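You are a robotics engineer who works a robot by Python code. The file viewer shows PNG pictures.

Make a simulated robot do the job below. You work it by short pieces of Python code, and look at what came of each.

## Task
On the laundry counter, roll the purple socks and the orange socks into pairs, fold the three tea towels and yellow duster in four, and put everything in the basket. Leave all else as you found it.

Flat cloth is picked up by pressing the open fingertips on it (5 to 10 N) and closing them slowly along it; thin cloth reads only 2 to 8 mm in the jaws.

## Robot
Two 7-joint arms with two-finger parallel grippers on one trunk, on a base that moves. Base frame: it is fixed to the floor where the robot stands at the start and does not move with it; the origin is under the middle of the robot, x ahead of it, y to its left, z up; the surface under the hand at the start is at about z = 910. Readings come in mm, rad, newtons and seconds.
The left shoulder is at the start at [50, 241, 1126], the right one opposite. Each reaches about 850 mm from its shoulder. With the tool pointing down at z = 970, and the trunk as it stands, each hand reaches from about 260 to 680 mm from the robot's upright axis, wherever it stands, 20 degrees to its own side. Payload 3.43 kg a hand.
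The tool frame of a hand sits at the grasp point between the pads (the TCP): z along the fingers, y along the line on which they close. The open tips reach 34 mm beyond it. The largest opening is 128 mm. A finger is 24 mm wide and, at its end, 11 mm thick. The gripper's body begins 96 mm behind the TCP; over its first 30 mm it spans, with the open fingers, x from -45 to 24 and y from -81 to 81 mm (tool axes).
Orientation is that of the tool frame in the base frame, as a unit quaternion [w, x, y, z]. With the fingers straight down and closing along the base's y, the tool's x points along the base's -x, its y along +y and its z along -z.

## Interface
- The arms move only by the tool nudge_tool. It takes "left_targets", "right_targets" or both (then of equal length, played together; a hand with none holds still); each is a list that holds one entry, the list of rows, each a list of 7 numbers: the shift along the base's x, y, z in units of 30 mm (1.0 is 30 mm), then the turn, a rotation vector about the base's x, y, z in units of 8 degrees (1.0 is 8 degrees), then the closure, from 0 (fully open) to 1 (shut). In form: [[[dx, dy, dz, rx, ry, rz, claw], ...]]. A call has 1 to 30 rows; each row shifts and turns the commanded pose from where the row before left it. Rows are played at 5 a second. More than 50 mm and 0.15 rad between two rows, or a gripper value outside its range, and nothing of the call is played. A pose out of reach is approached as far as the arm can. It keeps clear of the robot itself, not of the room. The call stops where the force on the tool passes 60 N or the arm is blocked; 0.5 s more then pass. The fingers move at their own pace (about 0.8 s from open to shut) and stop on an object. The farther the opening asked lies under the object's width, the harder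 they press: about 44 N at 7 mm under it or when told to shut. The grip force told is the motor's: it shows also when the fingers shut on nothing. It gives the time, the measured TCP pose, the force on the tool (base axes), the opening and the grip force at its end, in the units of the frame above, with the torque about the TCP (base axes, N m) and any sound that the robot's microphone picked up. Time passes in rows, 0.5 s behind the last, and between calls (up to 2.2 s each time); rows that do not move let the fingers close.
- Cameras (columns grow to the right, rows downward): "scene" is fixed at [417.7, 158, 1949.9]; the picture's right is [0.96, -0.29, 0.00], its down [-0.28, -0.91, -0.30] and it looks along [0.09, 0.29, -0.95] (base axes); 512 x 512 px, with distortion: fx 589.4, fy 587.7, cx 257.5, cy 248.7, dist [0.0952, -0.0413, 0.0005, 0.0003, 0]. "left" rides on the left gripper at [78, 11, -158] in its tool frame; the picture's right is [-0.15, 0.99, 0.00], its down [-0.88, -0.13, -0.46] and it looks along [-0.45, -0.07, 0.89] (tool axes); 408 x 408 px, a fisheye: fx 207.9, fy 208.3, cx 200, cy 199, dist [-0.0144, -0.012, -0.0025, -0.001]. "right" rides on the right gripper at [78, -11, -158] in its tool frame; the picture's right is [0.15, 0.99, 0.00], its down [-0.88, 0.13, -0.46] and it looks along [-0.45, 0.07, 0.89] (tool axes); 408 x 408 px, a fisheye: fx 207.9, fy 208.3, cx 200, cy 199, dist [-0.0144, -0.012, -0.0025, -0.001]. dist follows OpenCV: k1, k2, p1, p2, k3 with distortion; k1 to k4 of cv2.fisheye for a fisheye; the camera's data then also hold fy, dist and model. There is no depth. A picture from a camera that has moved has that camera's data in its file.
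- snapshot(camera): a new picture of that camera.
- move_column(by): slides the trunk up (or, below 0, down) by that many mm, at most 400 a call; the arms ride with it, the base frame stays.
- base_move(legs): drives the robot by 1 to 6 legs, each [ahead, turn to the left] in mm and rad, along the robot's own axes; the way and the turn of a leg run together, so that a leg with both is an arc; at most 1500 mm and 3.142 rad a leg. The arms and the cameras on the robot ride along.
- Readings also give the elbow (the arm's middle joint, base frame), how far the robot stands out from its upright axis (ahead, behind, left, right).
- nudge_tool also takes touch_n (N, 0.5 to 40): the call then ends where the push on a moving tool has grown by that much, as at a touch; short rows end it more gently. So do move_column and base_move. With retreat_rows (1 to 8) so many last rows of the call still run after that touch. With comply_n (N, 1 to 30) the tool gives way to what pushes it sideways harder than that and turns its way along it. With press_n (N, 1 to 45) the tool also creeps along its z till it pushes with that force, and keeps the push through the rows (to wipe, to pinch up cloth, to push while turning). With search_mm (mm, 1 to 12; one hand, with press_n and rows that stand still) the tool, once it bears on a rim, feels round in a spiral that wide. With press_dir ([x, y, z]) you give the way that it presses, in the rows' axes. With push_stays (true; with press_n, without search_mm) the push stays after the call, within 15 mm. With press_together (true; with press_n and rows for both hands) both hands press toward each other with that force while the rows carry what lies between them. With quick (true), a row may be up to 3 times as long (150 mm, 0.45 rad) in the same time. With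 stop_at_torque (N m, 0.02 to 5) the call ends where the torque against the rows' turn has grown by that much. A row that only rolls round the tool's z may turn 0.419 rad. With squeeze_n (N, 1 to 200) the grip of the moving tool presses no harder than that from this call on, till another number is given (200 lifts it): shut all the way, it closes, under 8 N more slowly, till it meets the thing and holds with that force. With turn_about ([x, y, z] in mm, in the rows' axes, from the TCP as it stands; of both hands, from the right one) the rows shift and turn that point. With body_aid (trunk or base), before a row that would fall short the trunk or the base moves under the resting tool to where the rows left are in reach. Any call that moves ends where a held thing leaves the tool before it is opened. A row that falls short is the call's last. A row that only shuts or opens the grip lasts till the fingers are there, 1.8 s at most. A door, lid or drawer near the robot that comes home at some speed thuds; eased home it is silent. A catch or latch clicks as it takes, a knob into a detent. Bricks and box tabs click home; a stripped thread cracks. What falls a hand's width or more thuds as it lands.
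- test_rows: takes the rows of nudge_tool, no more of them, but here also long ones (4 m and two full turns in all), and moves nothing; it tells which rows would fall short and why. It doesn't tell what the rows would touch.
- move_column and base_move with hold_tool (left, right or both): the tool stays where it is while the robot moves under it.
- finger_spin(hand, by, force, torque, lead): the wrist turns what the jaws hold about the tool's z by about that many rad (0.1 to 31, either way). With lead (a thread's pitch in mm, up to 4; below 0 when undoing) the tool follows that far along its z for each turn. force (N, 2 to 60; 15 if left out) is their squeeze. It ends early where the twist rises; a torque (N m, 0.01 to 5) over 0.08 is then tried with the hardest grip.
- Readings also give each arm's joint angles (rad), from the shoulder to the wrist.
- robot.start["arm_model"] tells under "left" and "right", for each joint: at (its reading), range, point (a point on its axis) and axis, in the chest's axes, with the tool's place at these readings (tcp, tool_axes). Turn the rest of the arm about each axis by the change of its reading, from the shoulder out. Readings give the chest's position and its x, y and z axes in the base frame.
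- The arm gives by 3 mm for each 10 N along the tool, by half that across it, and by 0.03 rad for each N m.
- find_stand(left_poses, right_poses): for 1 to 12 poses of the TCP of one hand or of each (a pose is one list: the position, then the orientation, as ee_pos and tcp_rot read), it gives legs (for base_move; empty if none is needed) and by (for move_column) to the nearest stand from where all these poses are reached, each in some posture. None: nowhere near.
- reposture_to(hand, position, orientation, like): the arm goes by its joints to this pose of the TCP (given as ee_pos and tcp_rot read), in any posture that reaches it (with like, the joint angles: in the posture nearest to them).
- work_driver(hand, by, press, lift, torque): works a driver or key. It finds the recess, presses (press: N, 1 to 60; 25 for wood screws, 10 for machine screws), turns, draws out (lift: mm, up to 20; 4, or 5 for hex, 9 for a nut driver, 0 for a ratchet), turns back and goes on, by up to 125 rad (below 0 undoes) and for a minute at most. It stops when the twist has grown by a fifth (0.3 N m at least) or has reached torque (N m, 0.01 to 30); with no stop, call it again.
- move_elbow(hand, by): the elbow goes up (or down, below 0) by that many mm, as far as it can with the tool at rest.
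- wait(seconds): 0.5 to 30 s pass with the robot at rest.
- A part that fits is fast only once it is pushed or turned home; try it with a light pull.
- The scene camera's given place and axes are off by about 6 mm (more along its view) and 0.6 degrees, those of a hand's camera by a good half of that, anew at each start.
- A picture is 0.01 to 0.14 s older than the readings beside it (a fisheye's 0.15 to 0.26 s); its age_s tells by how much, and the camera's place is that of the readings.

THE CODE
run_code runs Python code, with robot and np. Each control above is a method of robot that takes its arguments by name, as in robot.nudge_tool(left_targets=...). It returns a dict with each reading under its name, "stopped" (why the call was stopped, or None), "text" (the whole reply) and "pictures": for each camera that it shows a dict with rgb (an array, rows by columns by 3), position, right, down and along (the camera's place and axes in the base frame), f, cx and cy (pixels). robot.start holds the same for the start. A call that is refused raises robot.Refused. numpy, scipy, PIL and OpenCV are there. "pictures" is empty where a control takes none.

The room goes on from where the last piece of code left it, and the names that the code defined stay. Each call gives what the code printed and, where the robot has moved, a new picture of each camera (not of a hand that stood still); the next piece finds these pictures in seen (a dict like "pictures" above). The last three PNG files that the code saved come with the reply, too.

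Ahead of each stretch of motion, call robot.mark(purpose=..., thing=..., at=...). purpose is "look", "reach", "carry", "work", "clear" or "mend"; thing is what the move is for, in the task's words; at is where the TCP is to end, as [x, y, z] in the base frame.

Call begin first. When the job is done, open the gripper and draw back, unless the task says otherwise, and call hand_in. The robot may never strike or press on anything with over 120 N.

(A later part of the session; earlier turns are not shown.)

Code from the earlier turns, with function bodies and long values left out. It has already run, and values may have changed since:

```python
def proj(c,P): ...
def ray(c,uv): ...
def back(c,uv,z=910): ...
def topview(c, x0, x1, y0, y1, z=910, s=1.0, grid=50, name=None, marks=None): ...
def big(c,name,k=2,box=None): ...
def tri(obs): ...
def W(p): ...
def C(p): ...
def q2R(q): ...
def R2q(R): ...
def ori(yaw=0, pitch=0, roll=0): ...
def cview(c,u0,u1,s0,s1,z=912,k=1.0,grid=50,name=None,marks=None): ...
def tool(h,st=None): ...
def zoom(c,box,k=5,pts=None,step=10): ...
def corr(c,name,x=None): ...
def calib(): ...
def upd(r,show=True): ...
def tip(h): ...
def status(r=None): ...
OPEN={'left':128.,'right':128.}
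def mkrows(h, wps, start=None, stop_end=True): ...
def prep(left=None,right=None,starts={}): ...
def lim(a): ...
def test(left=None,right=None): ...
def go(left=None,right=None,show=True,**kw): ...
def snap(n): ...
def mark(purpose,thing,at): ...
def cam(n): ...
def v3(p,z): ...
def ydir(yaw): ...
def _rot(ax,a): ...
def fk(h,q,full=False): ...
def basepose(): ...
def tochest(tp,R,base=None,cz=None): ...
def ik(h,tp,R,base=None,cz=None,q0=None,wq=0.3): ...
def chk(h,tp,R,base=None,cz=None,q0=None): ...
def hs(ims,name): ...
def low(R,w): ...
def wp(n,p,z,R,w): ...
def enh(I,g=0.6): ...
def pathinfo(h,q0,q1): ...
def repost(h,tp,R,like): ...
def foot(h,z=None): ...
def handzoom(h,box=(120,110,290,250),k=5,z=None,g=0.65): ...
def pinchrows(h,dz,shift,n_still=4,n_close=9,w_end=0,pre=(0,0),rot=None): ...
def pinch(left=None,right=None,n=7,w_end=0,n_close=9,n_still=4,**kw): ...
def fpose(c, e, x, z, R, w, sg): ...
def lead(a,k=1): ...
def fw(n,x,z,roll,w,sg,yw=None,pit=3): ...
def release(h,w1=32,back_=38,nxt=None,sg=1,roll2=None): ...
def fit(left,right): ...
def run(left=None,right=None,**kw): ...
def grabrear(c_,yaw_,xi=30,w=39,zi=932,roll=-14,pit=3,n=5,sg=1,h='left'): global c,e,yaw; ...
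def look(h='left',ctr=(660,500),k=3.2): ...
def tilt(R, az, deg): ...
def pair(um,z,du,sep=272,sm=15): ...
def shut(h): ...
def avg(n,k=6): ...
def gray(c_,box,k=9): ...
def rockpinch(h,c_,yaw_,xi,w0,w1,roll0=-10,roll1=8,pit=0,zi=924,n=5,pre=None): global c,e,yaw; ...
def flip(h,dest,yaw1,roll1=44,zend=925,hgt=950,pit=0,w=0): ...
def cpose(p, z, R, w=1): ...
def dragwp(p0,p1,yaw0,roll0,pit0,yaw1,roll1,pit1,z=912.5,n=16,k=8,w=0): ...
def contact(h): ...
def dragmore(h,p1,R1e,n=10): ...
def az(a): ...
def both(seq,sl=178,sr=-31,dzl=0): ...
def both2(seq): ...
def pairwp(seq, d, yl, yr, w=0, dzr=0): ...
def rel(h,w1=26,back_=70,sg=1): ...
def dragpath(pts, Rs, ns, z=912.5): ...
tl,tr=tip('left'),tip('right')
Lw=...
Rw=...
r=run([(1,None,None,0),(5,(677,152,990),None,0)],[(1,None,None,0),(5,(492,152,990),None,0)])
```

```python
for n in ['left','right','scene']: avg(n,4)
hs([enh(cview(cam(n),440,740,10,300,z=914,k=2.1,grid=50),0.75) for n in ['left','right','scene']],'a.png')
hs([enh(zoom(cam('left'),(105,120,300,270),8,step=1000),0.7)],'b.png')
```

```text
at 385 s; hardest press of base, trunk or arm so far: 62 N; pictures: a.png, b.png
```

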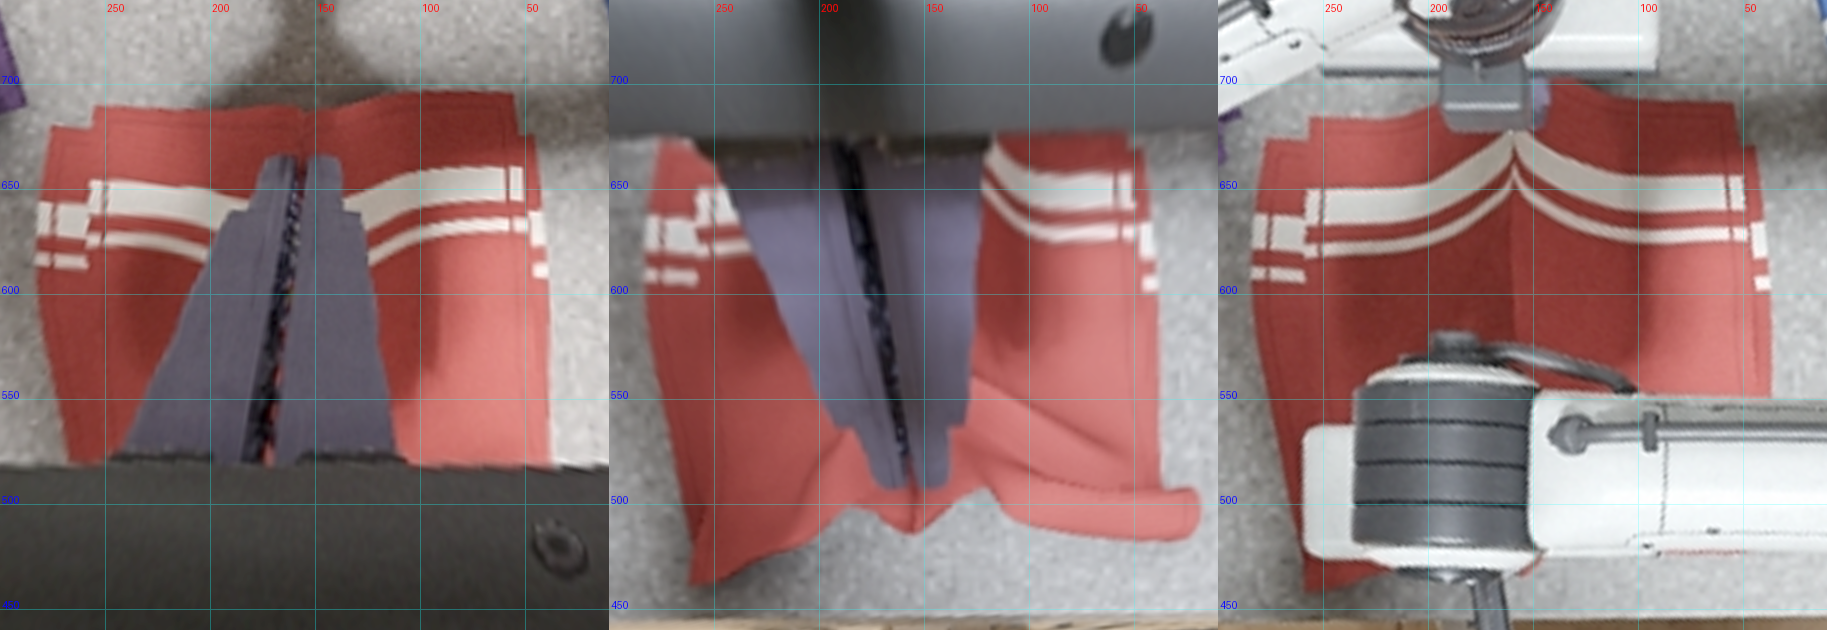

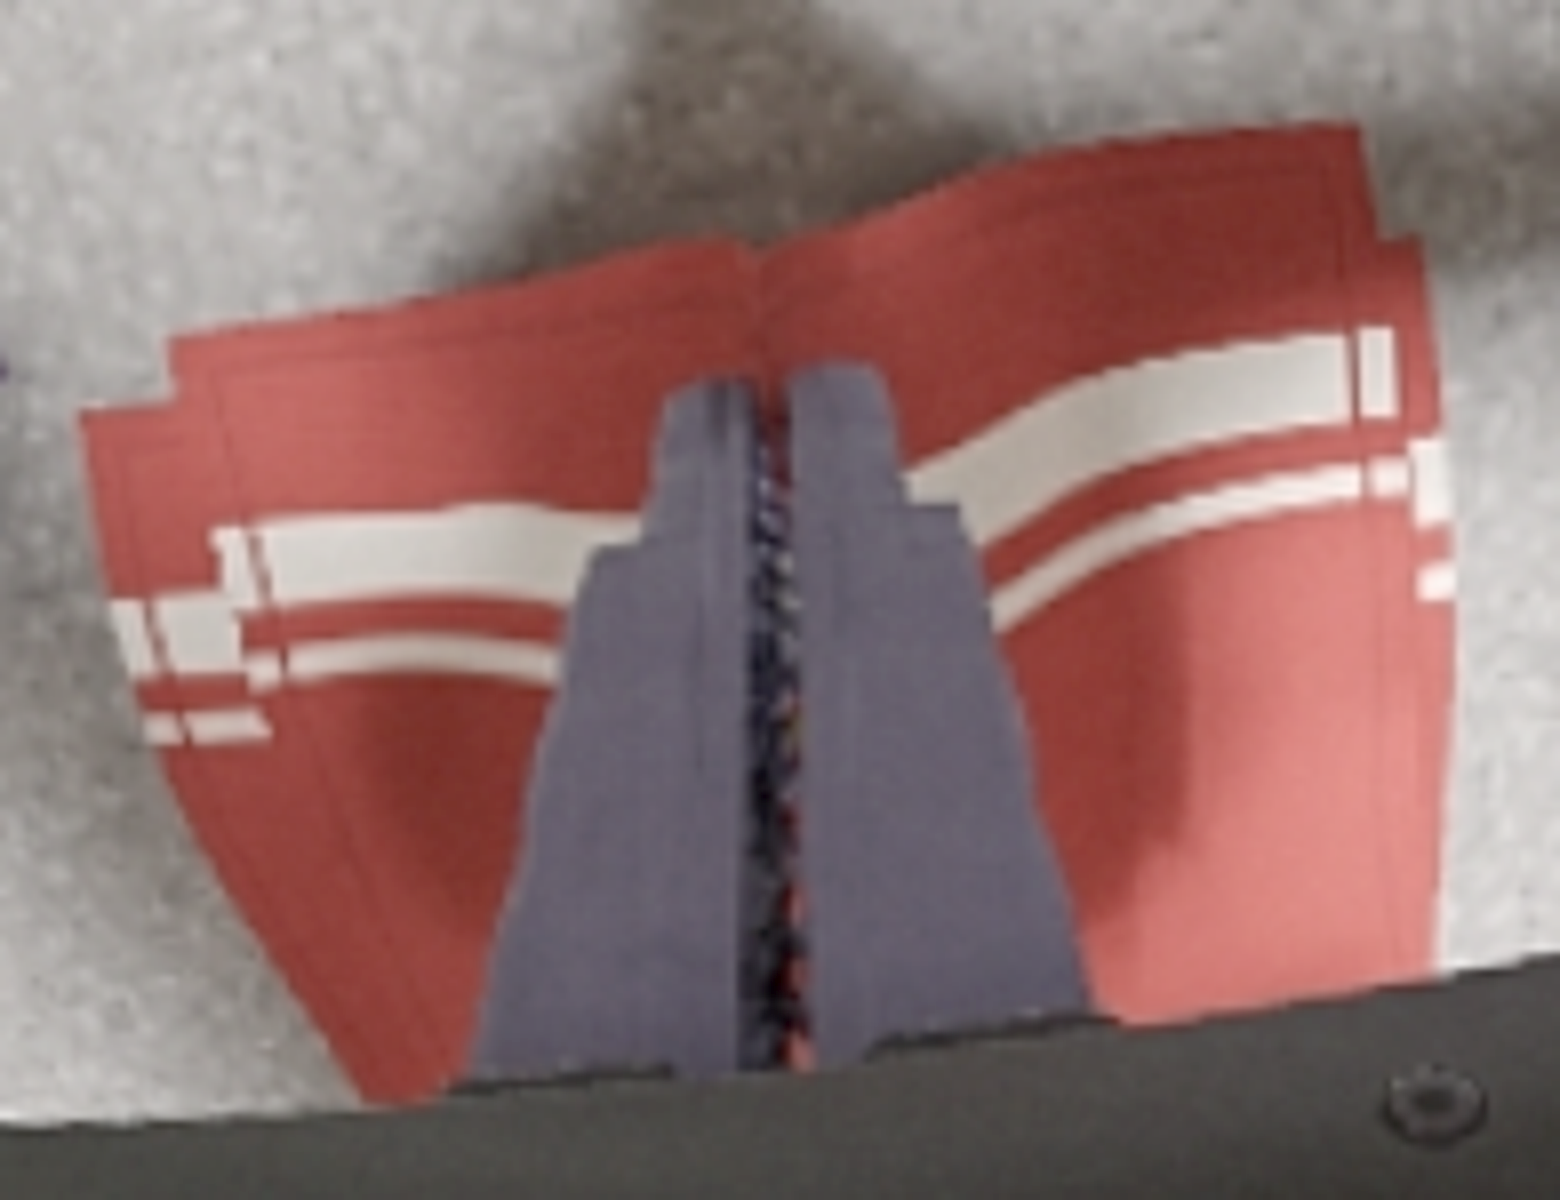

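```python
mark('mend','red tea towel',(677,152,913))
r=run([(6,(678,153,918),None,0)],[(6,(492,152,918),None,0)],show=False)
OPEN['left']=2.3;OPEN['right']=2.1
r=pinch(left=(-4,(0,0)),right=(-4,(0,0)),n=4,w_end=100,n_still=2,n_close=9)
tl,tr=tip('left'),tip('right')
r=run([(3,tl+[0,0,22],None,100)],[(3,tr+[0,0,22],None,100)])
for n in ['left','right','scene']: avg(n,2)
hs([enh(cview(cam(n),440,740,-20,330,z=914,k=1.75,grid=50),0.75) for n in ['left','right','scene']],'a.png')
```

```text
| left joints allow a turn about the tool's z of: [0.873, -5.061]
  | right joints allow a turn about the tool's z of: [1.396, -4.538]
  | hardest press of base, trunk or arm so far: 62 N
  | stops so far: 3
left tip [678.3 152.  912.2] yaw/roll/pitch [1.797e+02 2.000e-01 1.000e-01] w 99.6 F [-0.7  1.7  3.5] g 0.1 q [ 1.44  0.11 -1.52  1.11  1.44 -1.54 -2.05]
right tip [492.1 152.1 912.1] yaw/roll/pitch [0.3 0.1 0. ] w 99.8 F [-1.3  2.3  5.5] g 0.1 q [ 1.62  0.25 -1.78  1.91  1.55 -1.36  1.56]
t 419.8 base [141. 188.] -5.3 chest z 1231.8
  | left joints allow a turn about the tool's z of: [0.873, -5.061]
  | right joints allow a turn about the tool's z of: [1.396, -4.538]
  | hardest press of base, trunk or arm so far: 62 N
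  | stops so far: 3
left tip [678.3 152.4 931.6] yaw/roll/pitch [ 1.797e+02 -1.000e-01  1.000e-01] w 99.6 F [-0.6 -0.6 -0.8] g 0.1 q [ 1.47  0.11 -1.5   1.12  1.45 -1.58 -2.05]
right tip [492.  151.7 932.5] yaw/roll/pitch [0.3 0.1 0. ] w 100.1 F [ 0.6 -0.6 -0.8] g 0.0 q [ 1.66  0.26 -1.75  1.92  1.6  -1.4   1.56]
t 420.8 base [141. 188.] -5.3 chest z 1231.8
at 421 s; hardest press of base, trunk or arm so far: 62 N; pictures: scene, right, left, a.png
```

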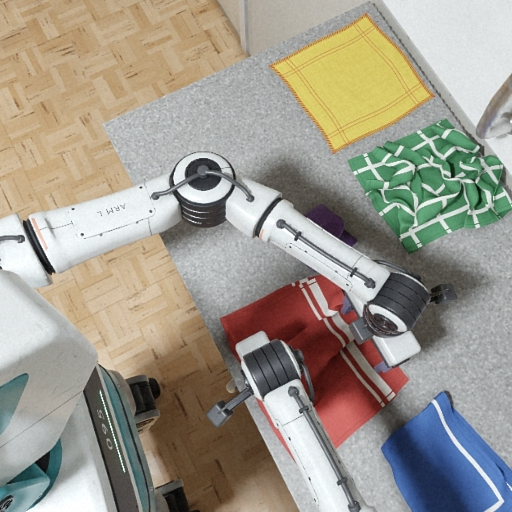

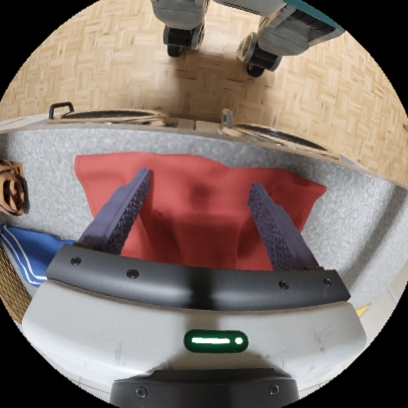

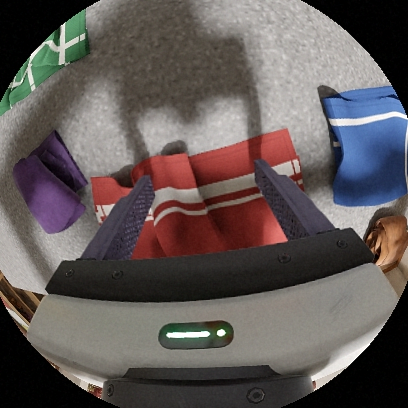

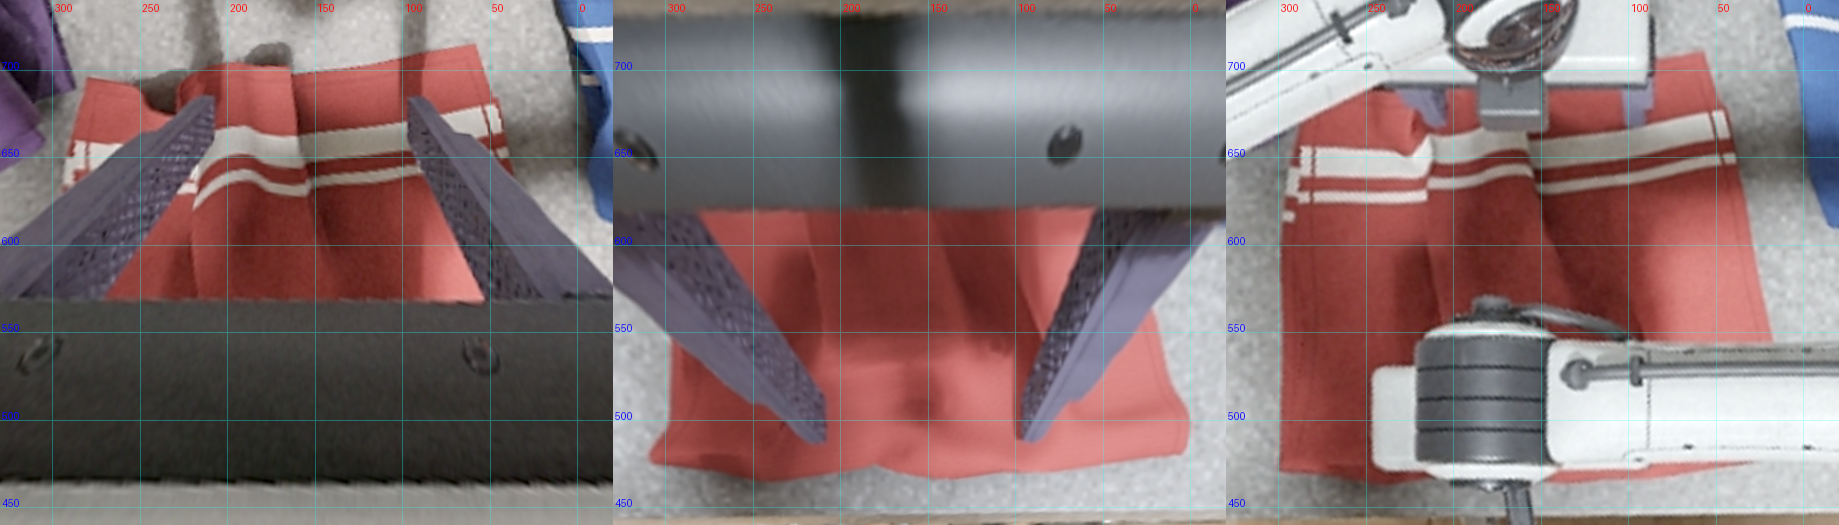

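```python
R_=ori(-180)
mark('mend','red tea towel',(660,26,913))
run([(2,(674,125,945),R_,50),(3,(668,78,932),R_,0),(2,(668,76,918),R_,0)],None,ld=1,show=False)
r=run([(1,(668,76,913),R_,0),(3,None,None,0),(8,(658,22,913),R_,0)],None,press_n=6,press_dir=[0,0,-1],show=False)
tl=tip('left')
r=run([(2,tl+[0,2,24],R_,0),(6,(660,146,945),R_,80)],None)
for n in ['left','right','scene']: avg(n,2)
hs([enh(cview(cam(n),440,740,-20,330,z=914,k=1.75,grid=50),0.75) for n in ['left','right','scene']],'a.png')
```

```text
left hand would fall short: row 10, 11 (row 10: the arm would meet the robot's body; short by 8.0 mm and 0.0 rad; no clear posture reaches the last pose from here; it does with the base 300.0 mm ahead and 0.0 to the left and the trunk moved by -150.0; it does with the tool turned by [-0.14, -0.209, 0.0] rad about the base axes; with body_aid the robot looks for a place from which the rows are in reach)
  | left joints allow a turn about the tool's z of: [1.047, -5.061]
  | hardest press of base, trunk or arm so far: 62 N
  | stops so far: 3
left tip [659.9 146.4 945.5] yaw/roll/pitch [-1.799e+02 -1.000e-01  1.000e-01] w 79.8 F [-0.8  0.5  0.4] g 0.1 q [ 1.48  0.12 -1.48  1.21  1.46 -1.61 -1.97]
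right tip [492.  151.7 932.3] yaw/roll/pitch [0.3 0.1 0. ] w 100.1 F [ 0.3 -0.4 -1.1] g 0.0 q [ 1.66  0.26 -1.75  1.92  1.59 -1.4   1.56]
t 424.7 base [141. 188.] -5.3 chest z 1232.3
at 425 s; hardest press of base, trunk or arm so far: 62 N; pictures: scene, left, a.png
```

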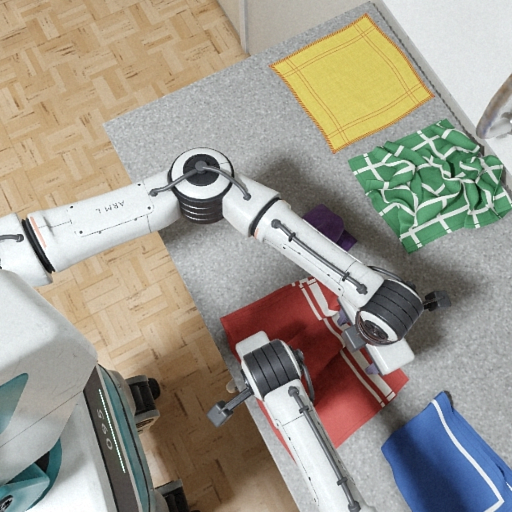

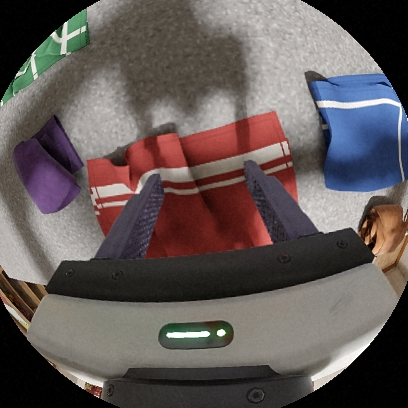

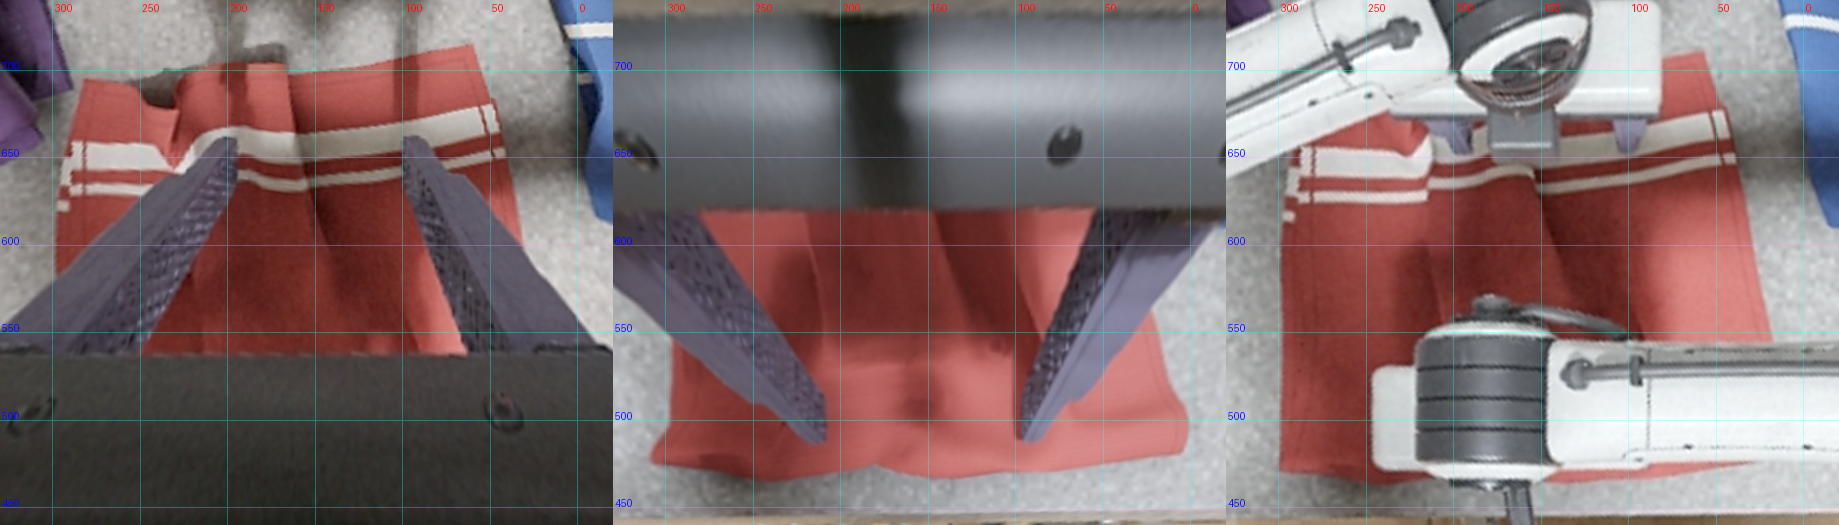

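```python
def must(r):
    if r is None: raise RuntimeError('refused by dry run')
    if r.get('stopped'): raise RuntimeError('stopped: '+str(r['stopped']))
    return r
R_=tilt(ori(-180),-90,22)
chk('left',cpose((658,24),913,R_),R_)
A_=[(3,cpose((666,105),942,tilt(ori(-180),-90,14)),tilt(ori(-180),-90,14),20),(3,cpose((668,80),930,R_),R_,0),(2,cpose((668,79),917,R_),R_,0)]
B_=[(1,cpose((668,79),913,R_),R_,0),(3,None,None,0),(8,cpose((657,24),913,R_),R_,0)]
t_=test(A_+B_,None)
if 'every row' in t_['text']:
    must(run(A_,None,ld=1,show=False))
    must(run(B_,None,press_n=6,press_dir=[0,0,-1]))
    for n in ['left','scene']: avg(n,2)
    hs([enh(cview(cam(n),440,740,-20,330,z=914,k=1.75,grid=50),0.75) for n in ['left','scene']],'a.png')
```

```text
left [658.  15. 917.] base None q [ 1.4   0.02 -1.52  1.08  1.57 -1.19 -2.03] err 0.0
{'left_targets': (20, 18.6, 0.106)}
every row is in reach
  | left joints allow a turn about the tool's z of: [0.873, -5.061]
  | hardest press of base, trunk or arm so far: 62 N
  | stops so far: 3
left tip [657.3  15.4 916.1] yaw/roll/pitch [179.8  21.8  -0.5] w 0.0 F [0.2 3.9 6.5] g 33.8 q [ 1.33  0.01 -1.39  1.1   1.43 -1.26 -2.02]
right tip [491.6 152.  932.6] yaw/roll/pitch [0.3 0.1 0. ] w 100.1 F [ 0.5  0.  -0.8] g 0.1 q [ 1.66  0.26 -1.75  1.92  1.6  -1.4   1.56]
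t 429.4 base [141. 188.] -5.3 chest z 1230.8
at 429 s; hardest press of base, trunk or arm so far: 62 N; pictures: scene, left, a.png
```

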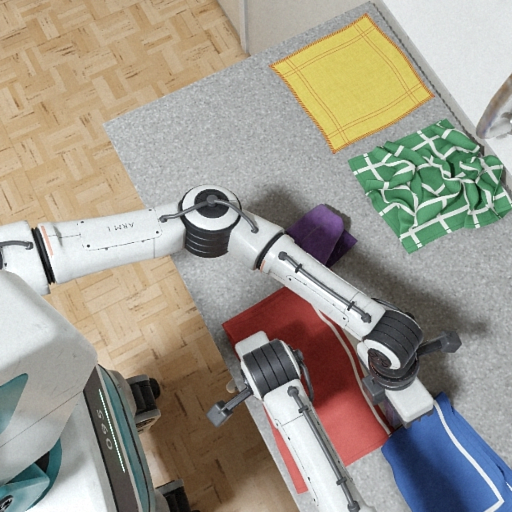

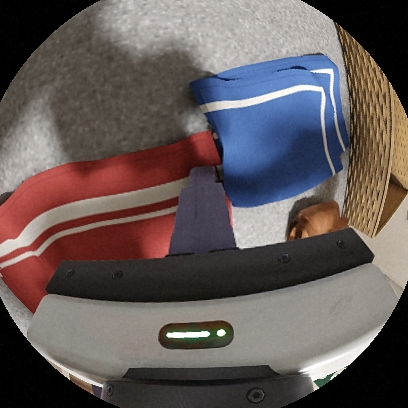

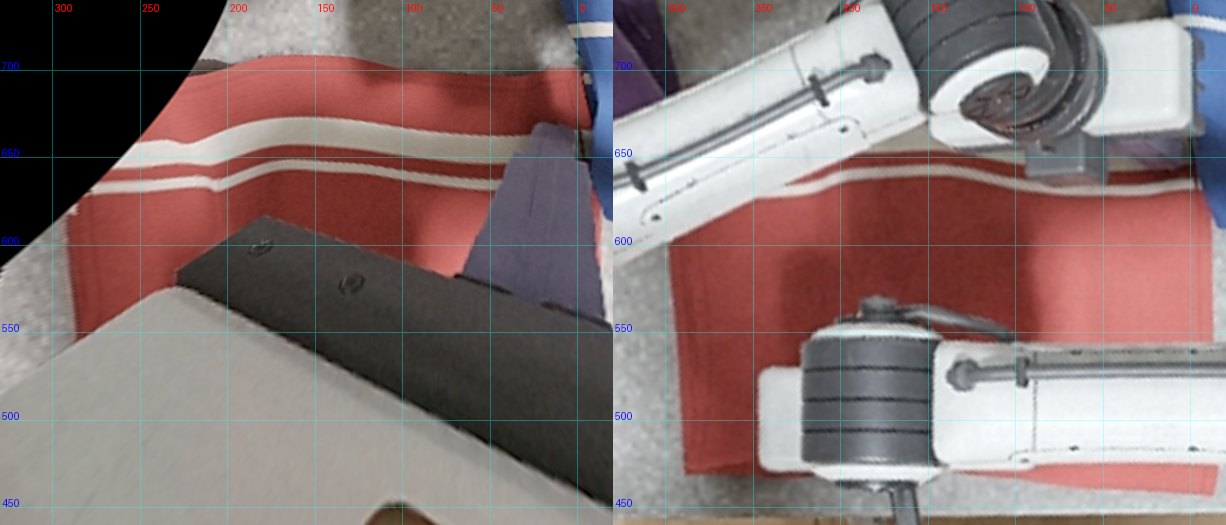

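```python
tl=tip('left')
mark('mend','red tea towel',(662,141,913))
must(run([(2,tl+[0,6,22],None,0),(7,(662,141,934),ori(-180),80)],[(2,None,None,100),(7,(494,139,931),None,80)],ld=1))
for n in ['left','right','scene']: avg(n,2)
hs([enh(cview(cam(n),440,740,-30,320,z=914,k=1.75,grid=50),0.75) for n in ['left','right','scene']],'a.png')
hs([enh(zoom(cam('left'),(60,120,345,240),6,step=1000),0.7)],'b.png')
```

```text
| left joints allow a turn about the tool's z of: [0.873, -5.061]
  | right joints allow a turn about the tool's z of: [1.396, -4.538]
  | hardest press of base, trunk or arm so far: 62 N
  | stops so far: 3
left tip [661.6 140.6 930.9] yaw/roll/pitch [-1.797e+02  1.000e-01  2.000e-01] w 80.1 F [-1.3  1.4 -1.3] g 0.0 q [ 1.45  0.1  -1.48  1.18  1.44 -1.59 -1.98]
right tip [494.5 138.6 930.9] yaw/roll/pitch [0.3 0.2 0. ] w 80.1 F [ 0.4  1.6 -0.2] g 0.0 q [ 1.65  0.3  -1.75  1.94  1.59 -1.39  1.53]
t 431.5 base [141. 188.] -5.3 chest z 1231.8
at 432 s; hardest press of base, trunk or arm so far: 62 N; pictures: scene, right, left, a.png, b.png
```

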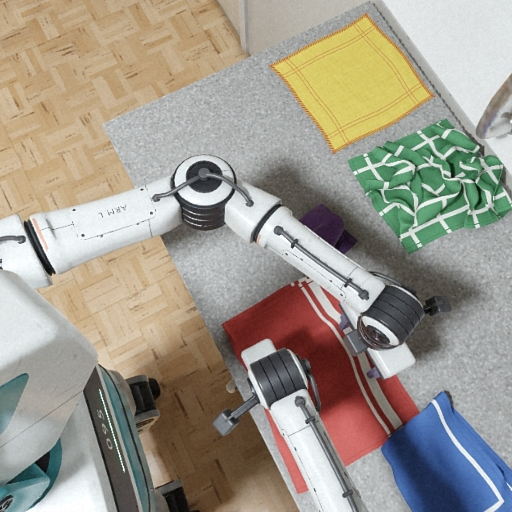

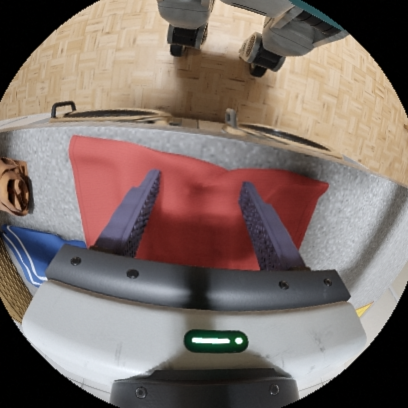

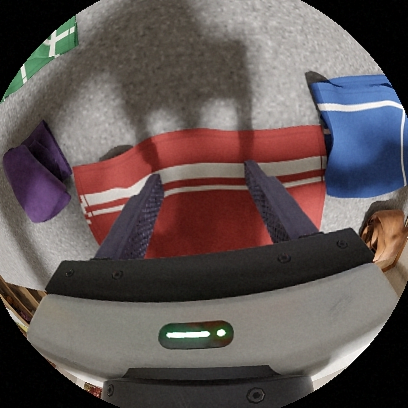

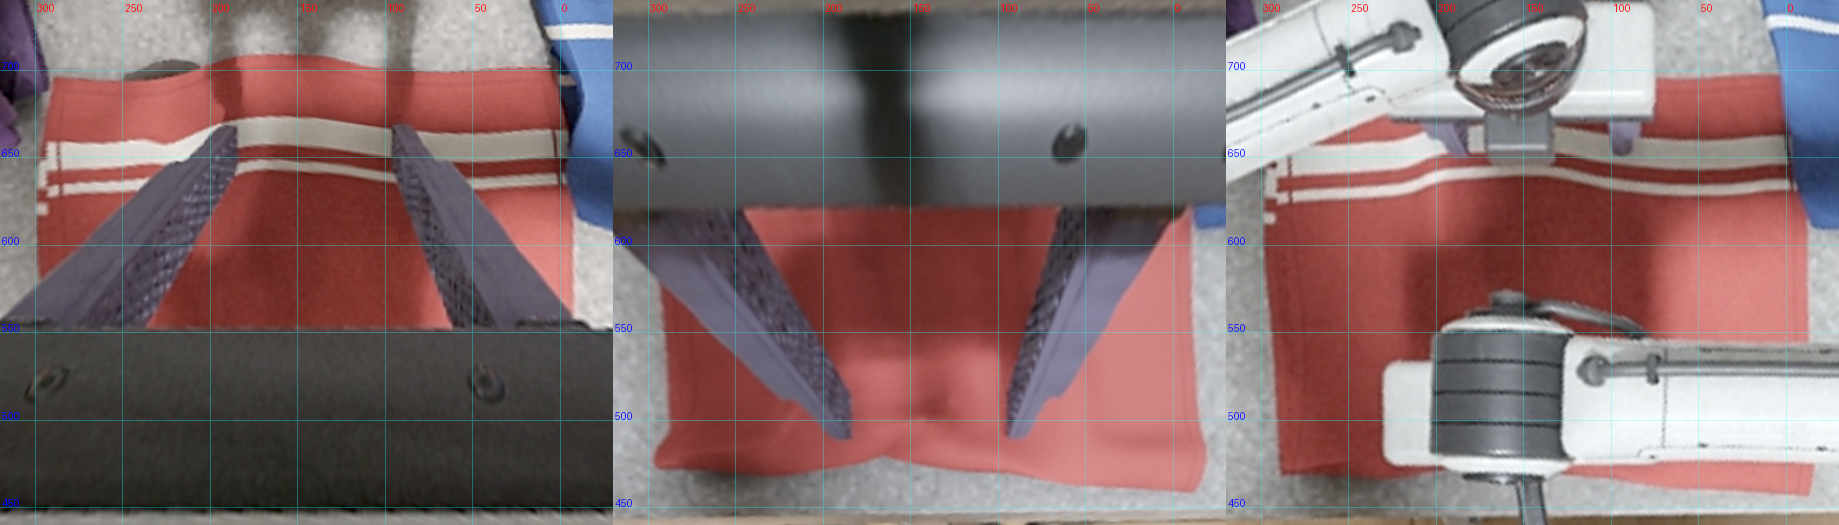

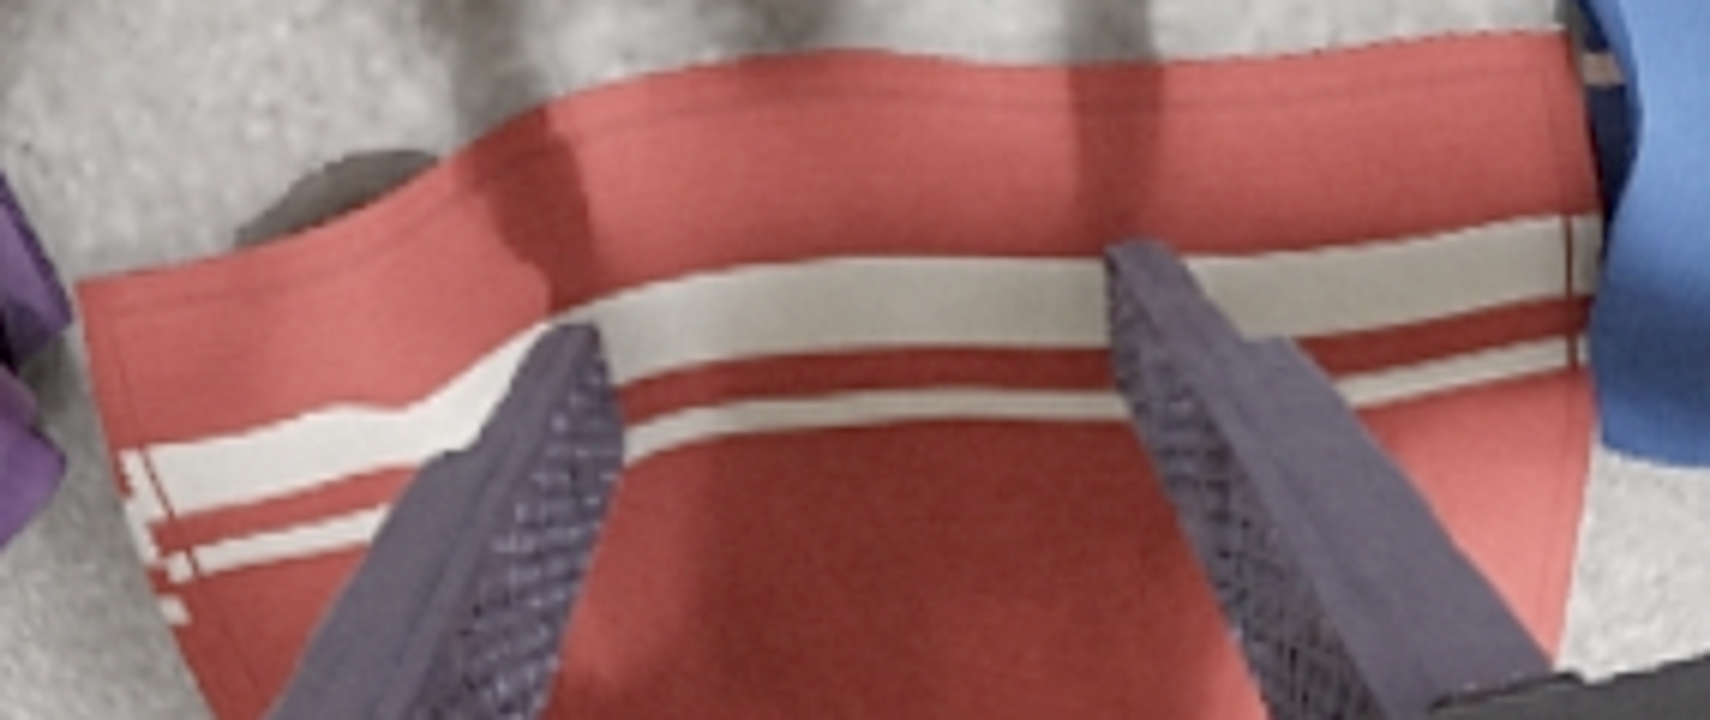

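```python
mark('work','red tea towel',(653,143,913))
r=pinch(left=(-17,(1.5,0),(-9,2)),right=(-17,(1.5,0),(3,0.5)),n=7,n_still=3,n_close=14,squeeze_n=8)
for n in ['left','right']: snap(n)
hs([handzoom('left',(110,100,300,250),4),handzoom('right',(110,100,300,250),4)],'a.png')
```

```text
STOPPED: stopped in row 16 (right hand): the held thing left the tool; the commanded pose is now the measured one
  | left joints allow a turn about the tool's z of: [1.047, -5.061]
  | right joints allow a turn about the tool's z of: [1.396, -4.363]
  | hardest press of base, trunk or arm so far: 62 N
  | stops so far: 3
  | stopped in row 16 (right hand): the held thing left the tool; the commanded pose is now the measured one
left tip [653.7 141.3 912.8] yaw/roll/pitch [-180.    -0.     0.3] w 18.5 F [-0.2  1.   2.4] g 0.5 q [ 1.41  0.11 -1.49  1.21  1.41 -1.58 -1.96]
right tip [499.4 139.5 913.7] yaw/roll/pitch [ 0.2  0.2 -0.1] w 16.4 F [1.  0.6 0.8] g 1.4 q [ 1.61  0.3  -1.77  1.91  1.55 -1.38  1.52]
t 450.3 base [141. 188.] -5.3 chest z 1231.6
at 450 s; hardest press of base, trunk or arm so far: 62 N; pictures: scene, right, left, a.png
```

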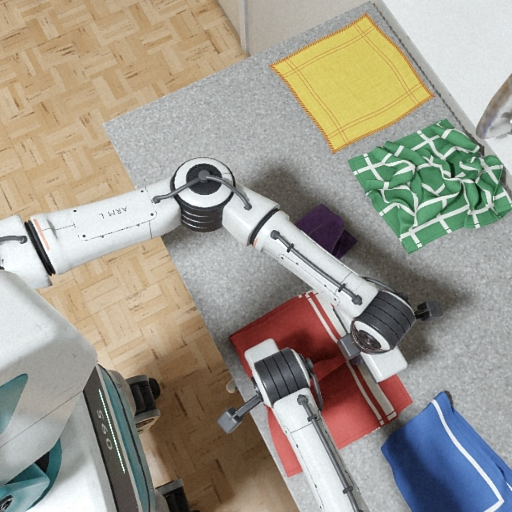

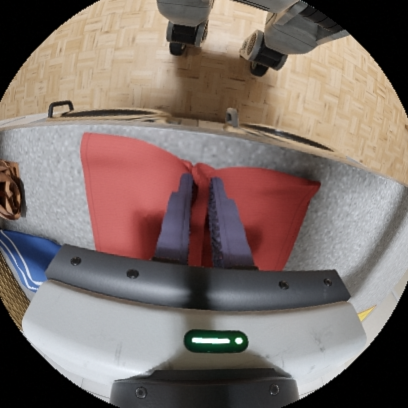

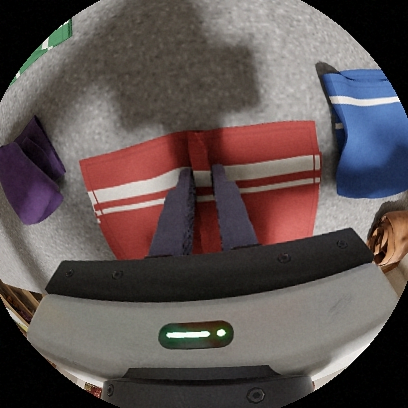

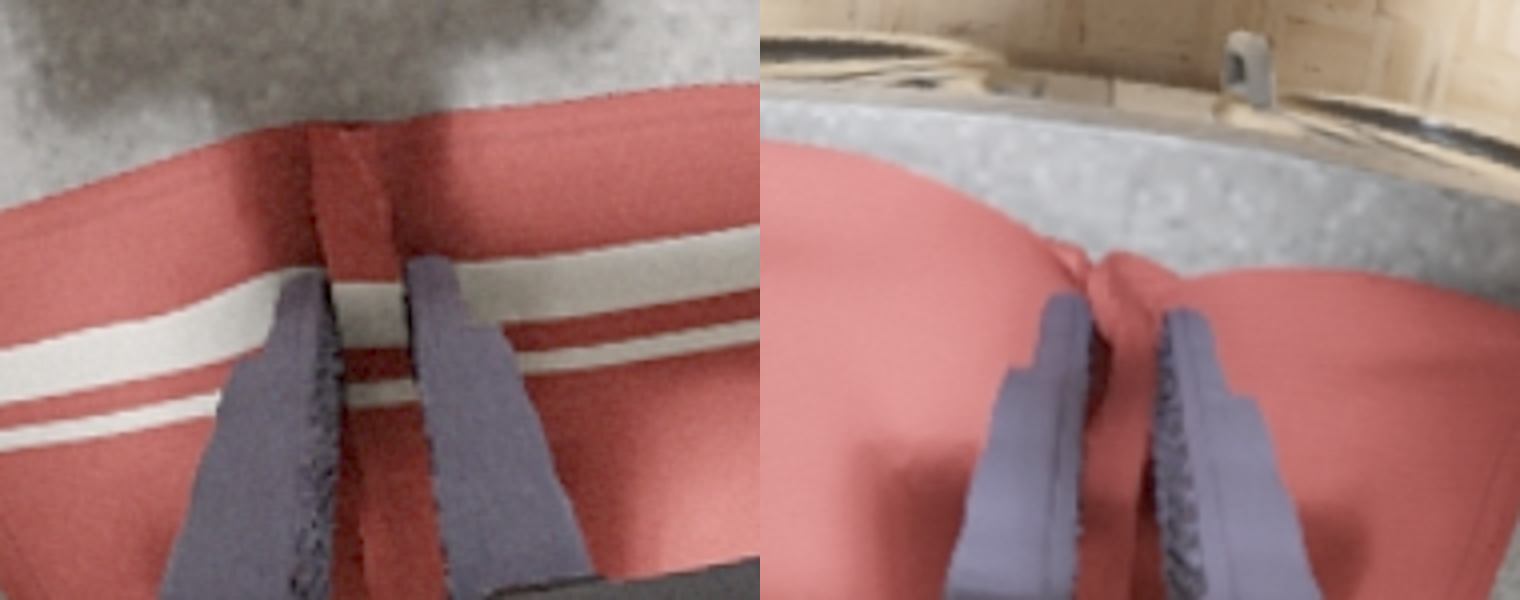

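```python
row=[[[0,0,0,0,0,0,1.0]]]
r=robot.nudge_tool(left_targets=row,right_targets=row,squeeze_n=8); upd(r); OPEN['left']=0;OPEN['right']=0
for n in ['left','right']: snap(n)
hs([handzoom('left',(110,100,300,250),4),handzoom('right',(110,100,300,250),4)],'a.png')
```

```text
| left joints allow a turn about the tool's z of: [1.047, -5.061]
  | right joints allow a turn about the tool's z of: [1.396, -4.363]
  | hardest press of base, trunk or arm so far: 62 N
  | stops so far: 3
left tip [653.7 142.5 912.8] yaw/roll/pitch [-180.    -0.     0.5] w 16.1 F [-0.   1.   1.8] g 6.7 q [ 1.41  0.12 -1.49  1.21  1.41 -1.58 -1.96]
right tip [499.4 139.5 913.9] yaw/roll/pitch [0.3 0.2 0.1] w 13.0 F [0.6 0.8 2. ] g 4.7 q [ 1.61  0.3  -1.77  1.92  1.54 -1.38  1.52]
t 451.5 base [141. 188.] -5.3 chest z 1231.8
at 452 s; hardest press of base, trunk or arm so far: 62 N; pictures: scene, right, a.png
```

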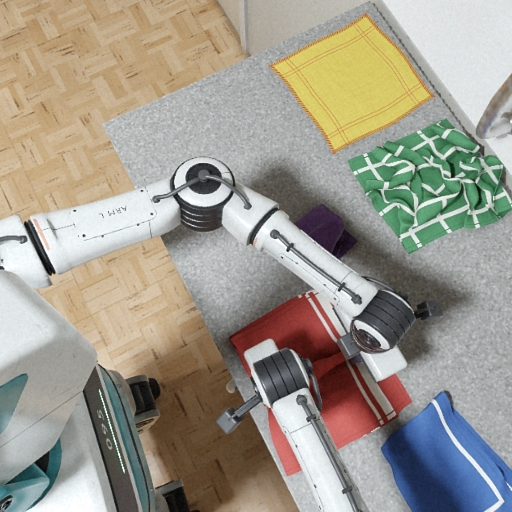

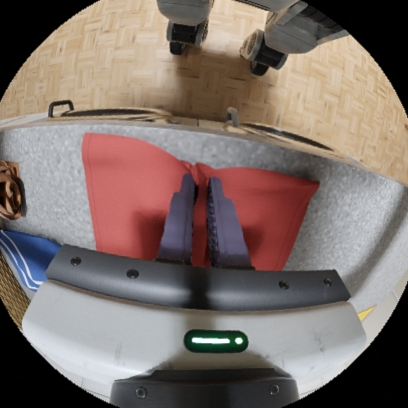

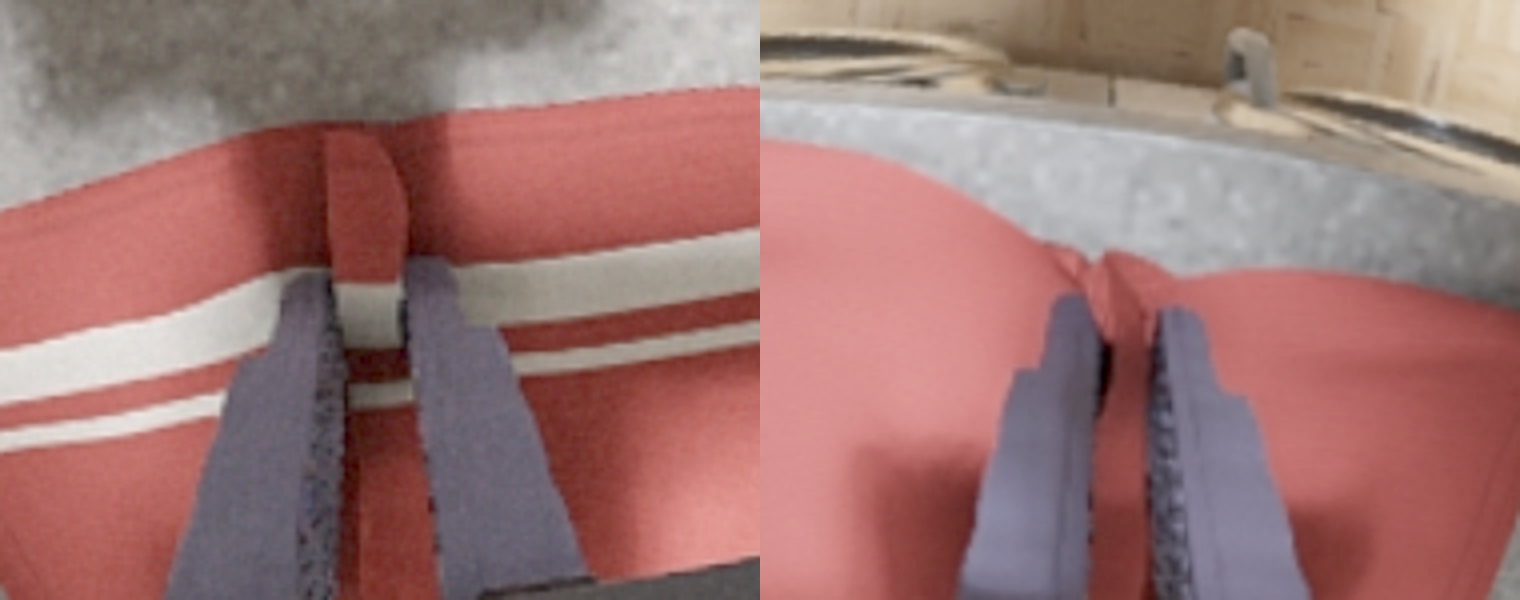

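```python
rows=[[[0,0,0,0,0,0,1.0]]*4]
r=robot.nudge_tool(left_targets=rows,right_targets=rows,squeeze_n=14); upd(r)
for n in ['left','right']: snap(n)
hs([handzoom('left',(110,100,300,250),4),handzoom('right',(110,100,300,250),4)],'a.png')
```

```text
| left joints allow a turn about the tool's z of: [1.047, -5.061]
  | right joints allow a turn about the tool's z of: [1.396, -4.363]
  | hardest press of base, trunk or arm so far: 62 N
  | stops so far: 3
left tip [654.  142.4 912.7] yaw/roll/pitch [-180.    -0.     0.5] w 15.3 F [-1.5  1.9  2.3] g 12.2 q [ 1.41  0.11 -1.49  1.2   1.41 -1.58 -1.96]
right tip [499.7 140.1 913.9] yaw/roll/pitch [0.3 0.4 0.2] w 8.8 F [2.  1.2 1.3] g 11.8 q [ 1.61  0.3  -1.77  1.92  1.54 -1.38  1.52]
t 452.4 base [141. 188.] -5.3 chest z 1231.8
at 453 s; hardest press of base, trunk or arm so far: 62 N; pictures: scene, right, a.png
```

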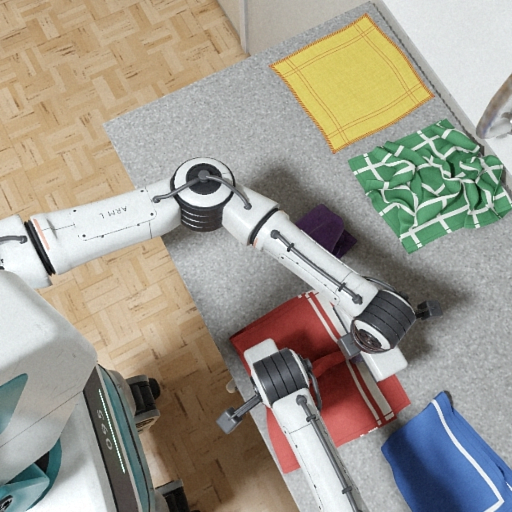

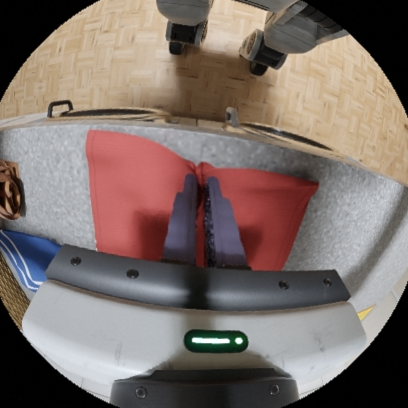

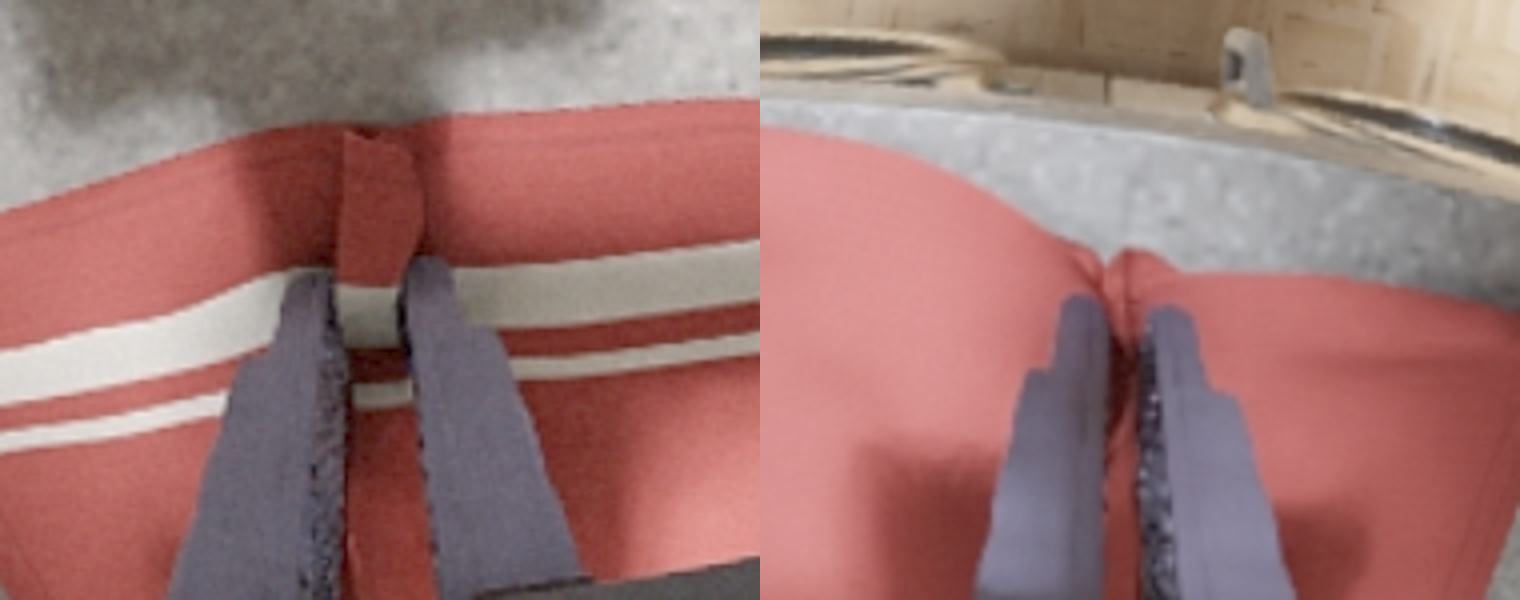

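```python
rows=[[[0,0,0,0,0,0,1.0]]*4]
r=robot.nudge_tool(left_targets=rows,squeeze_n=24); upd(r)
for n in ['left']: snap(n)
hs([handzoom('left',(140,110,270,230),7)],'a.png')
```

```text
| left joints allow a turn about the tool's z of: [1.047, -5.061]
  | hardest press of base, trunk or arm so far: 62 N
  | stops so far: 3
left tip [653.5 142.1 912.8] yaw/roll/pitch [-180.    -0.2    0.4] w 14.0 F [-0.   1.5  2.5] g 21.6 q [ 1.41  0.11 -1.49  1.21  1.41 -1.58 -1.96]
right tip [499.6 140.2 913.9] yaw/roll/pitch [0.3 0.3 0.1] w 8.8 F [2.3 0.9 1. ] g 12.0 q [ 1.61  0.3  -1.77  1.92  1.54 -1.38  1.52]
t 453.4 base [141. 188.] -5.3 chest z 1231.8
at 454 s; hardest press of base, trunk or arm so far: 62 N; pictures: scene, a.png
```

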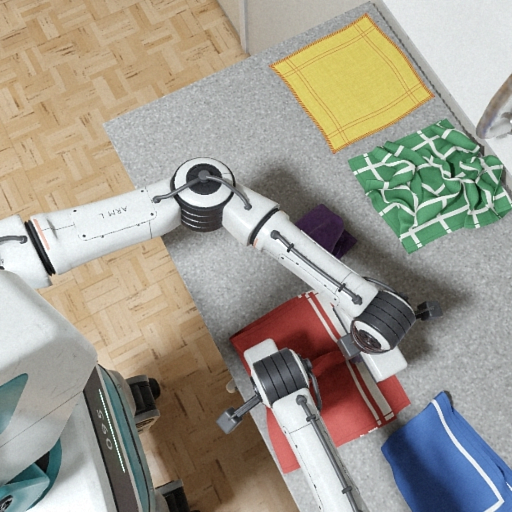

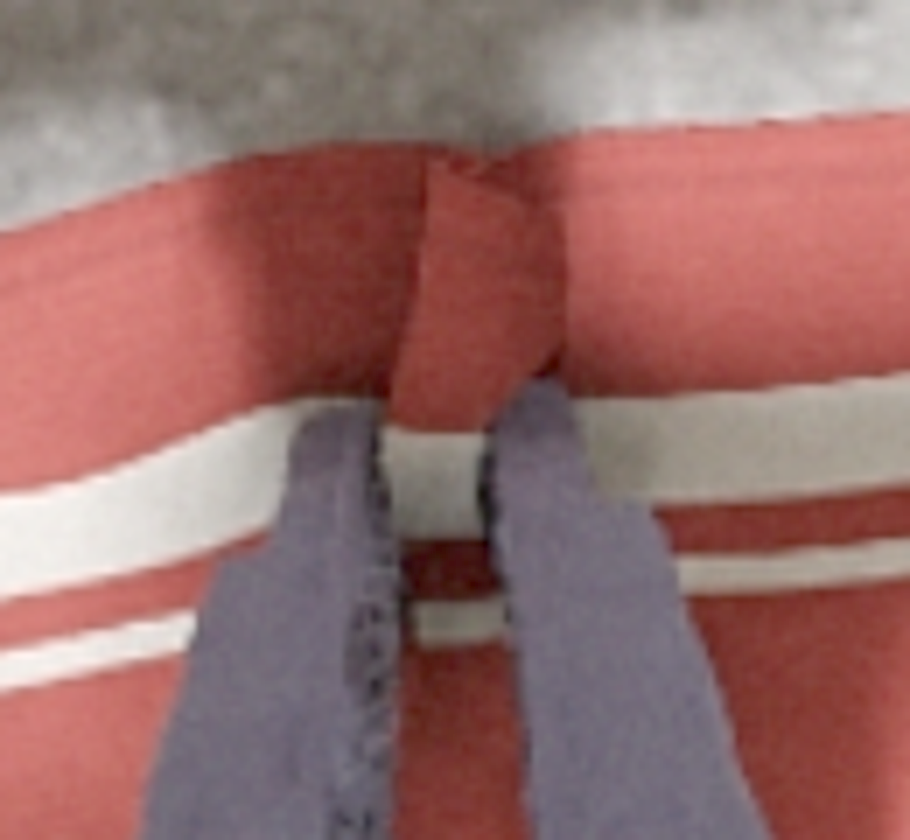

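```python
for n in ['left','right','scene']: avg(n,4)
hs([enh(cview(cam(n),440,740,-10,300,z=914,k=1.95,grid=50),0.75) for n in ['left','right','scene']],'a.png')
hs([enh(zoom(cam('scene'),(270,290,410,430),7,step=1000),0.7),enh(zoom(cam('right'),(140,140,280,280),7,step=1000),0.7)],'b.png')
```

```text
at 457 s; hardest press of base, trunk or arm so far: 62 N; pictures: a.png, b.png
```

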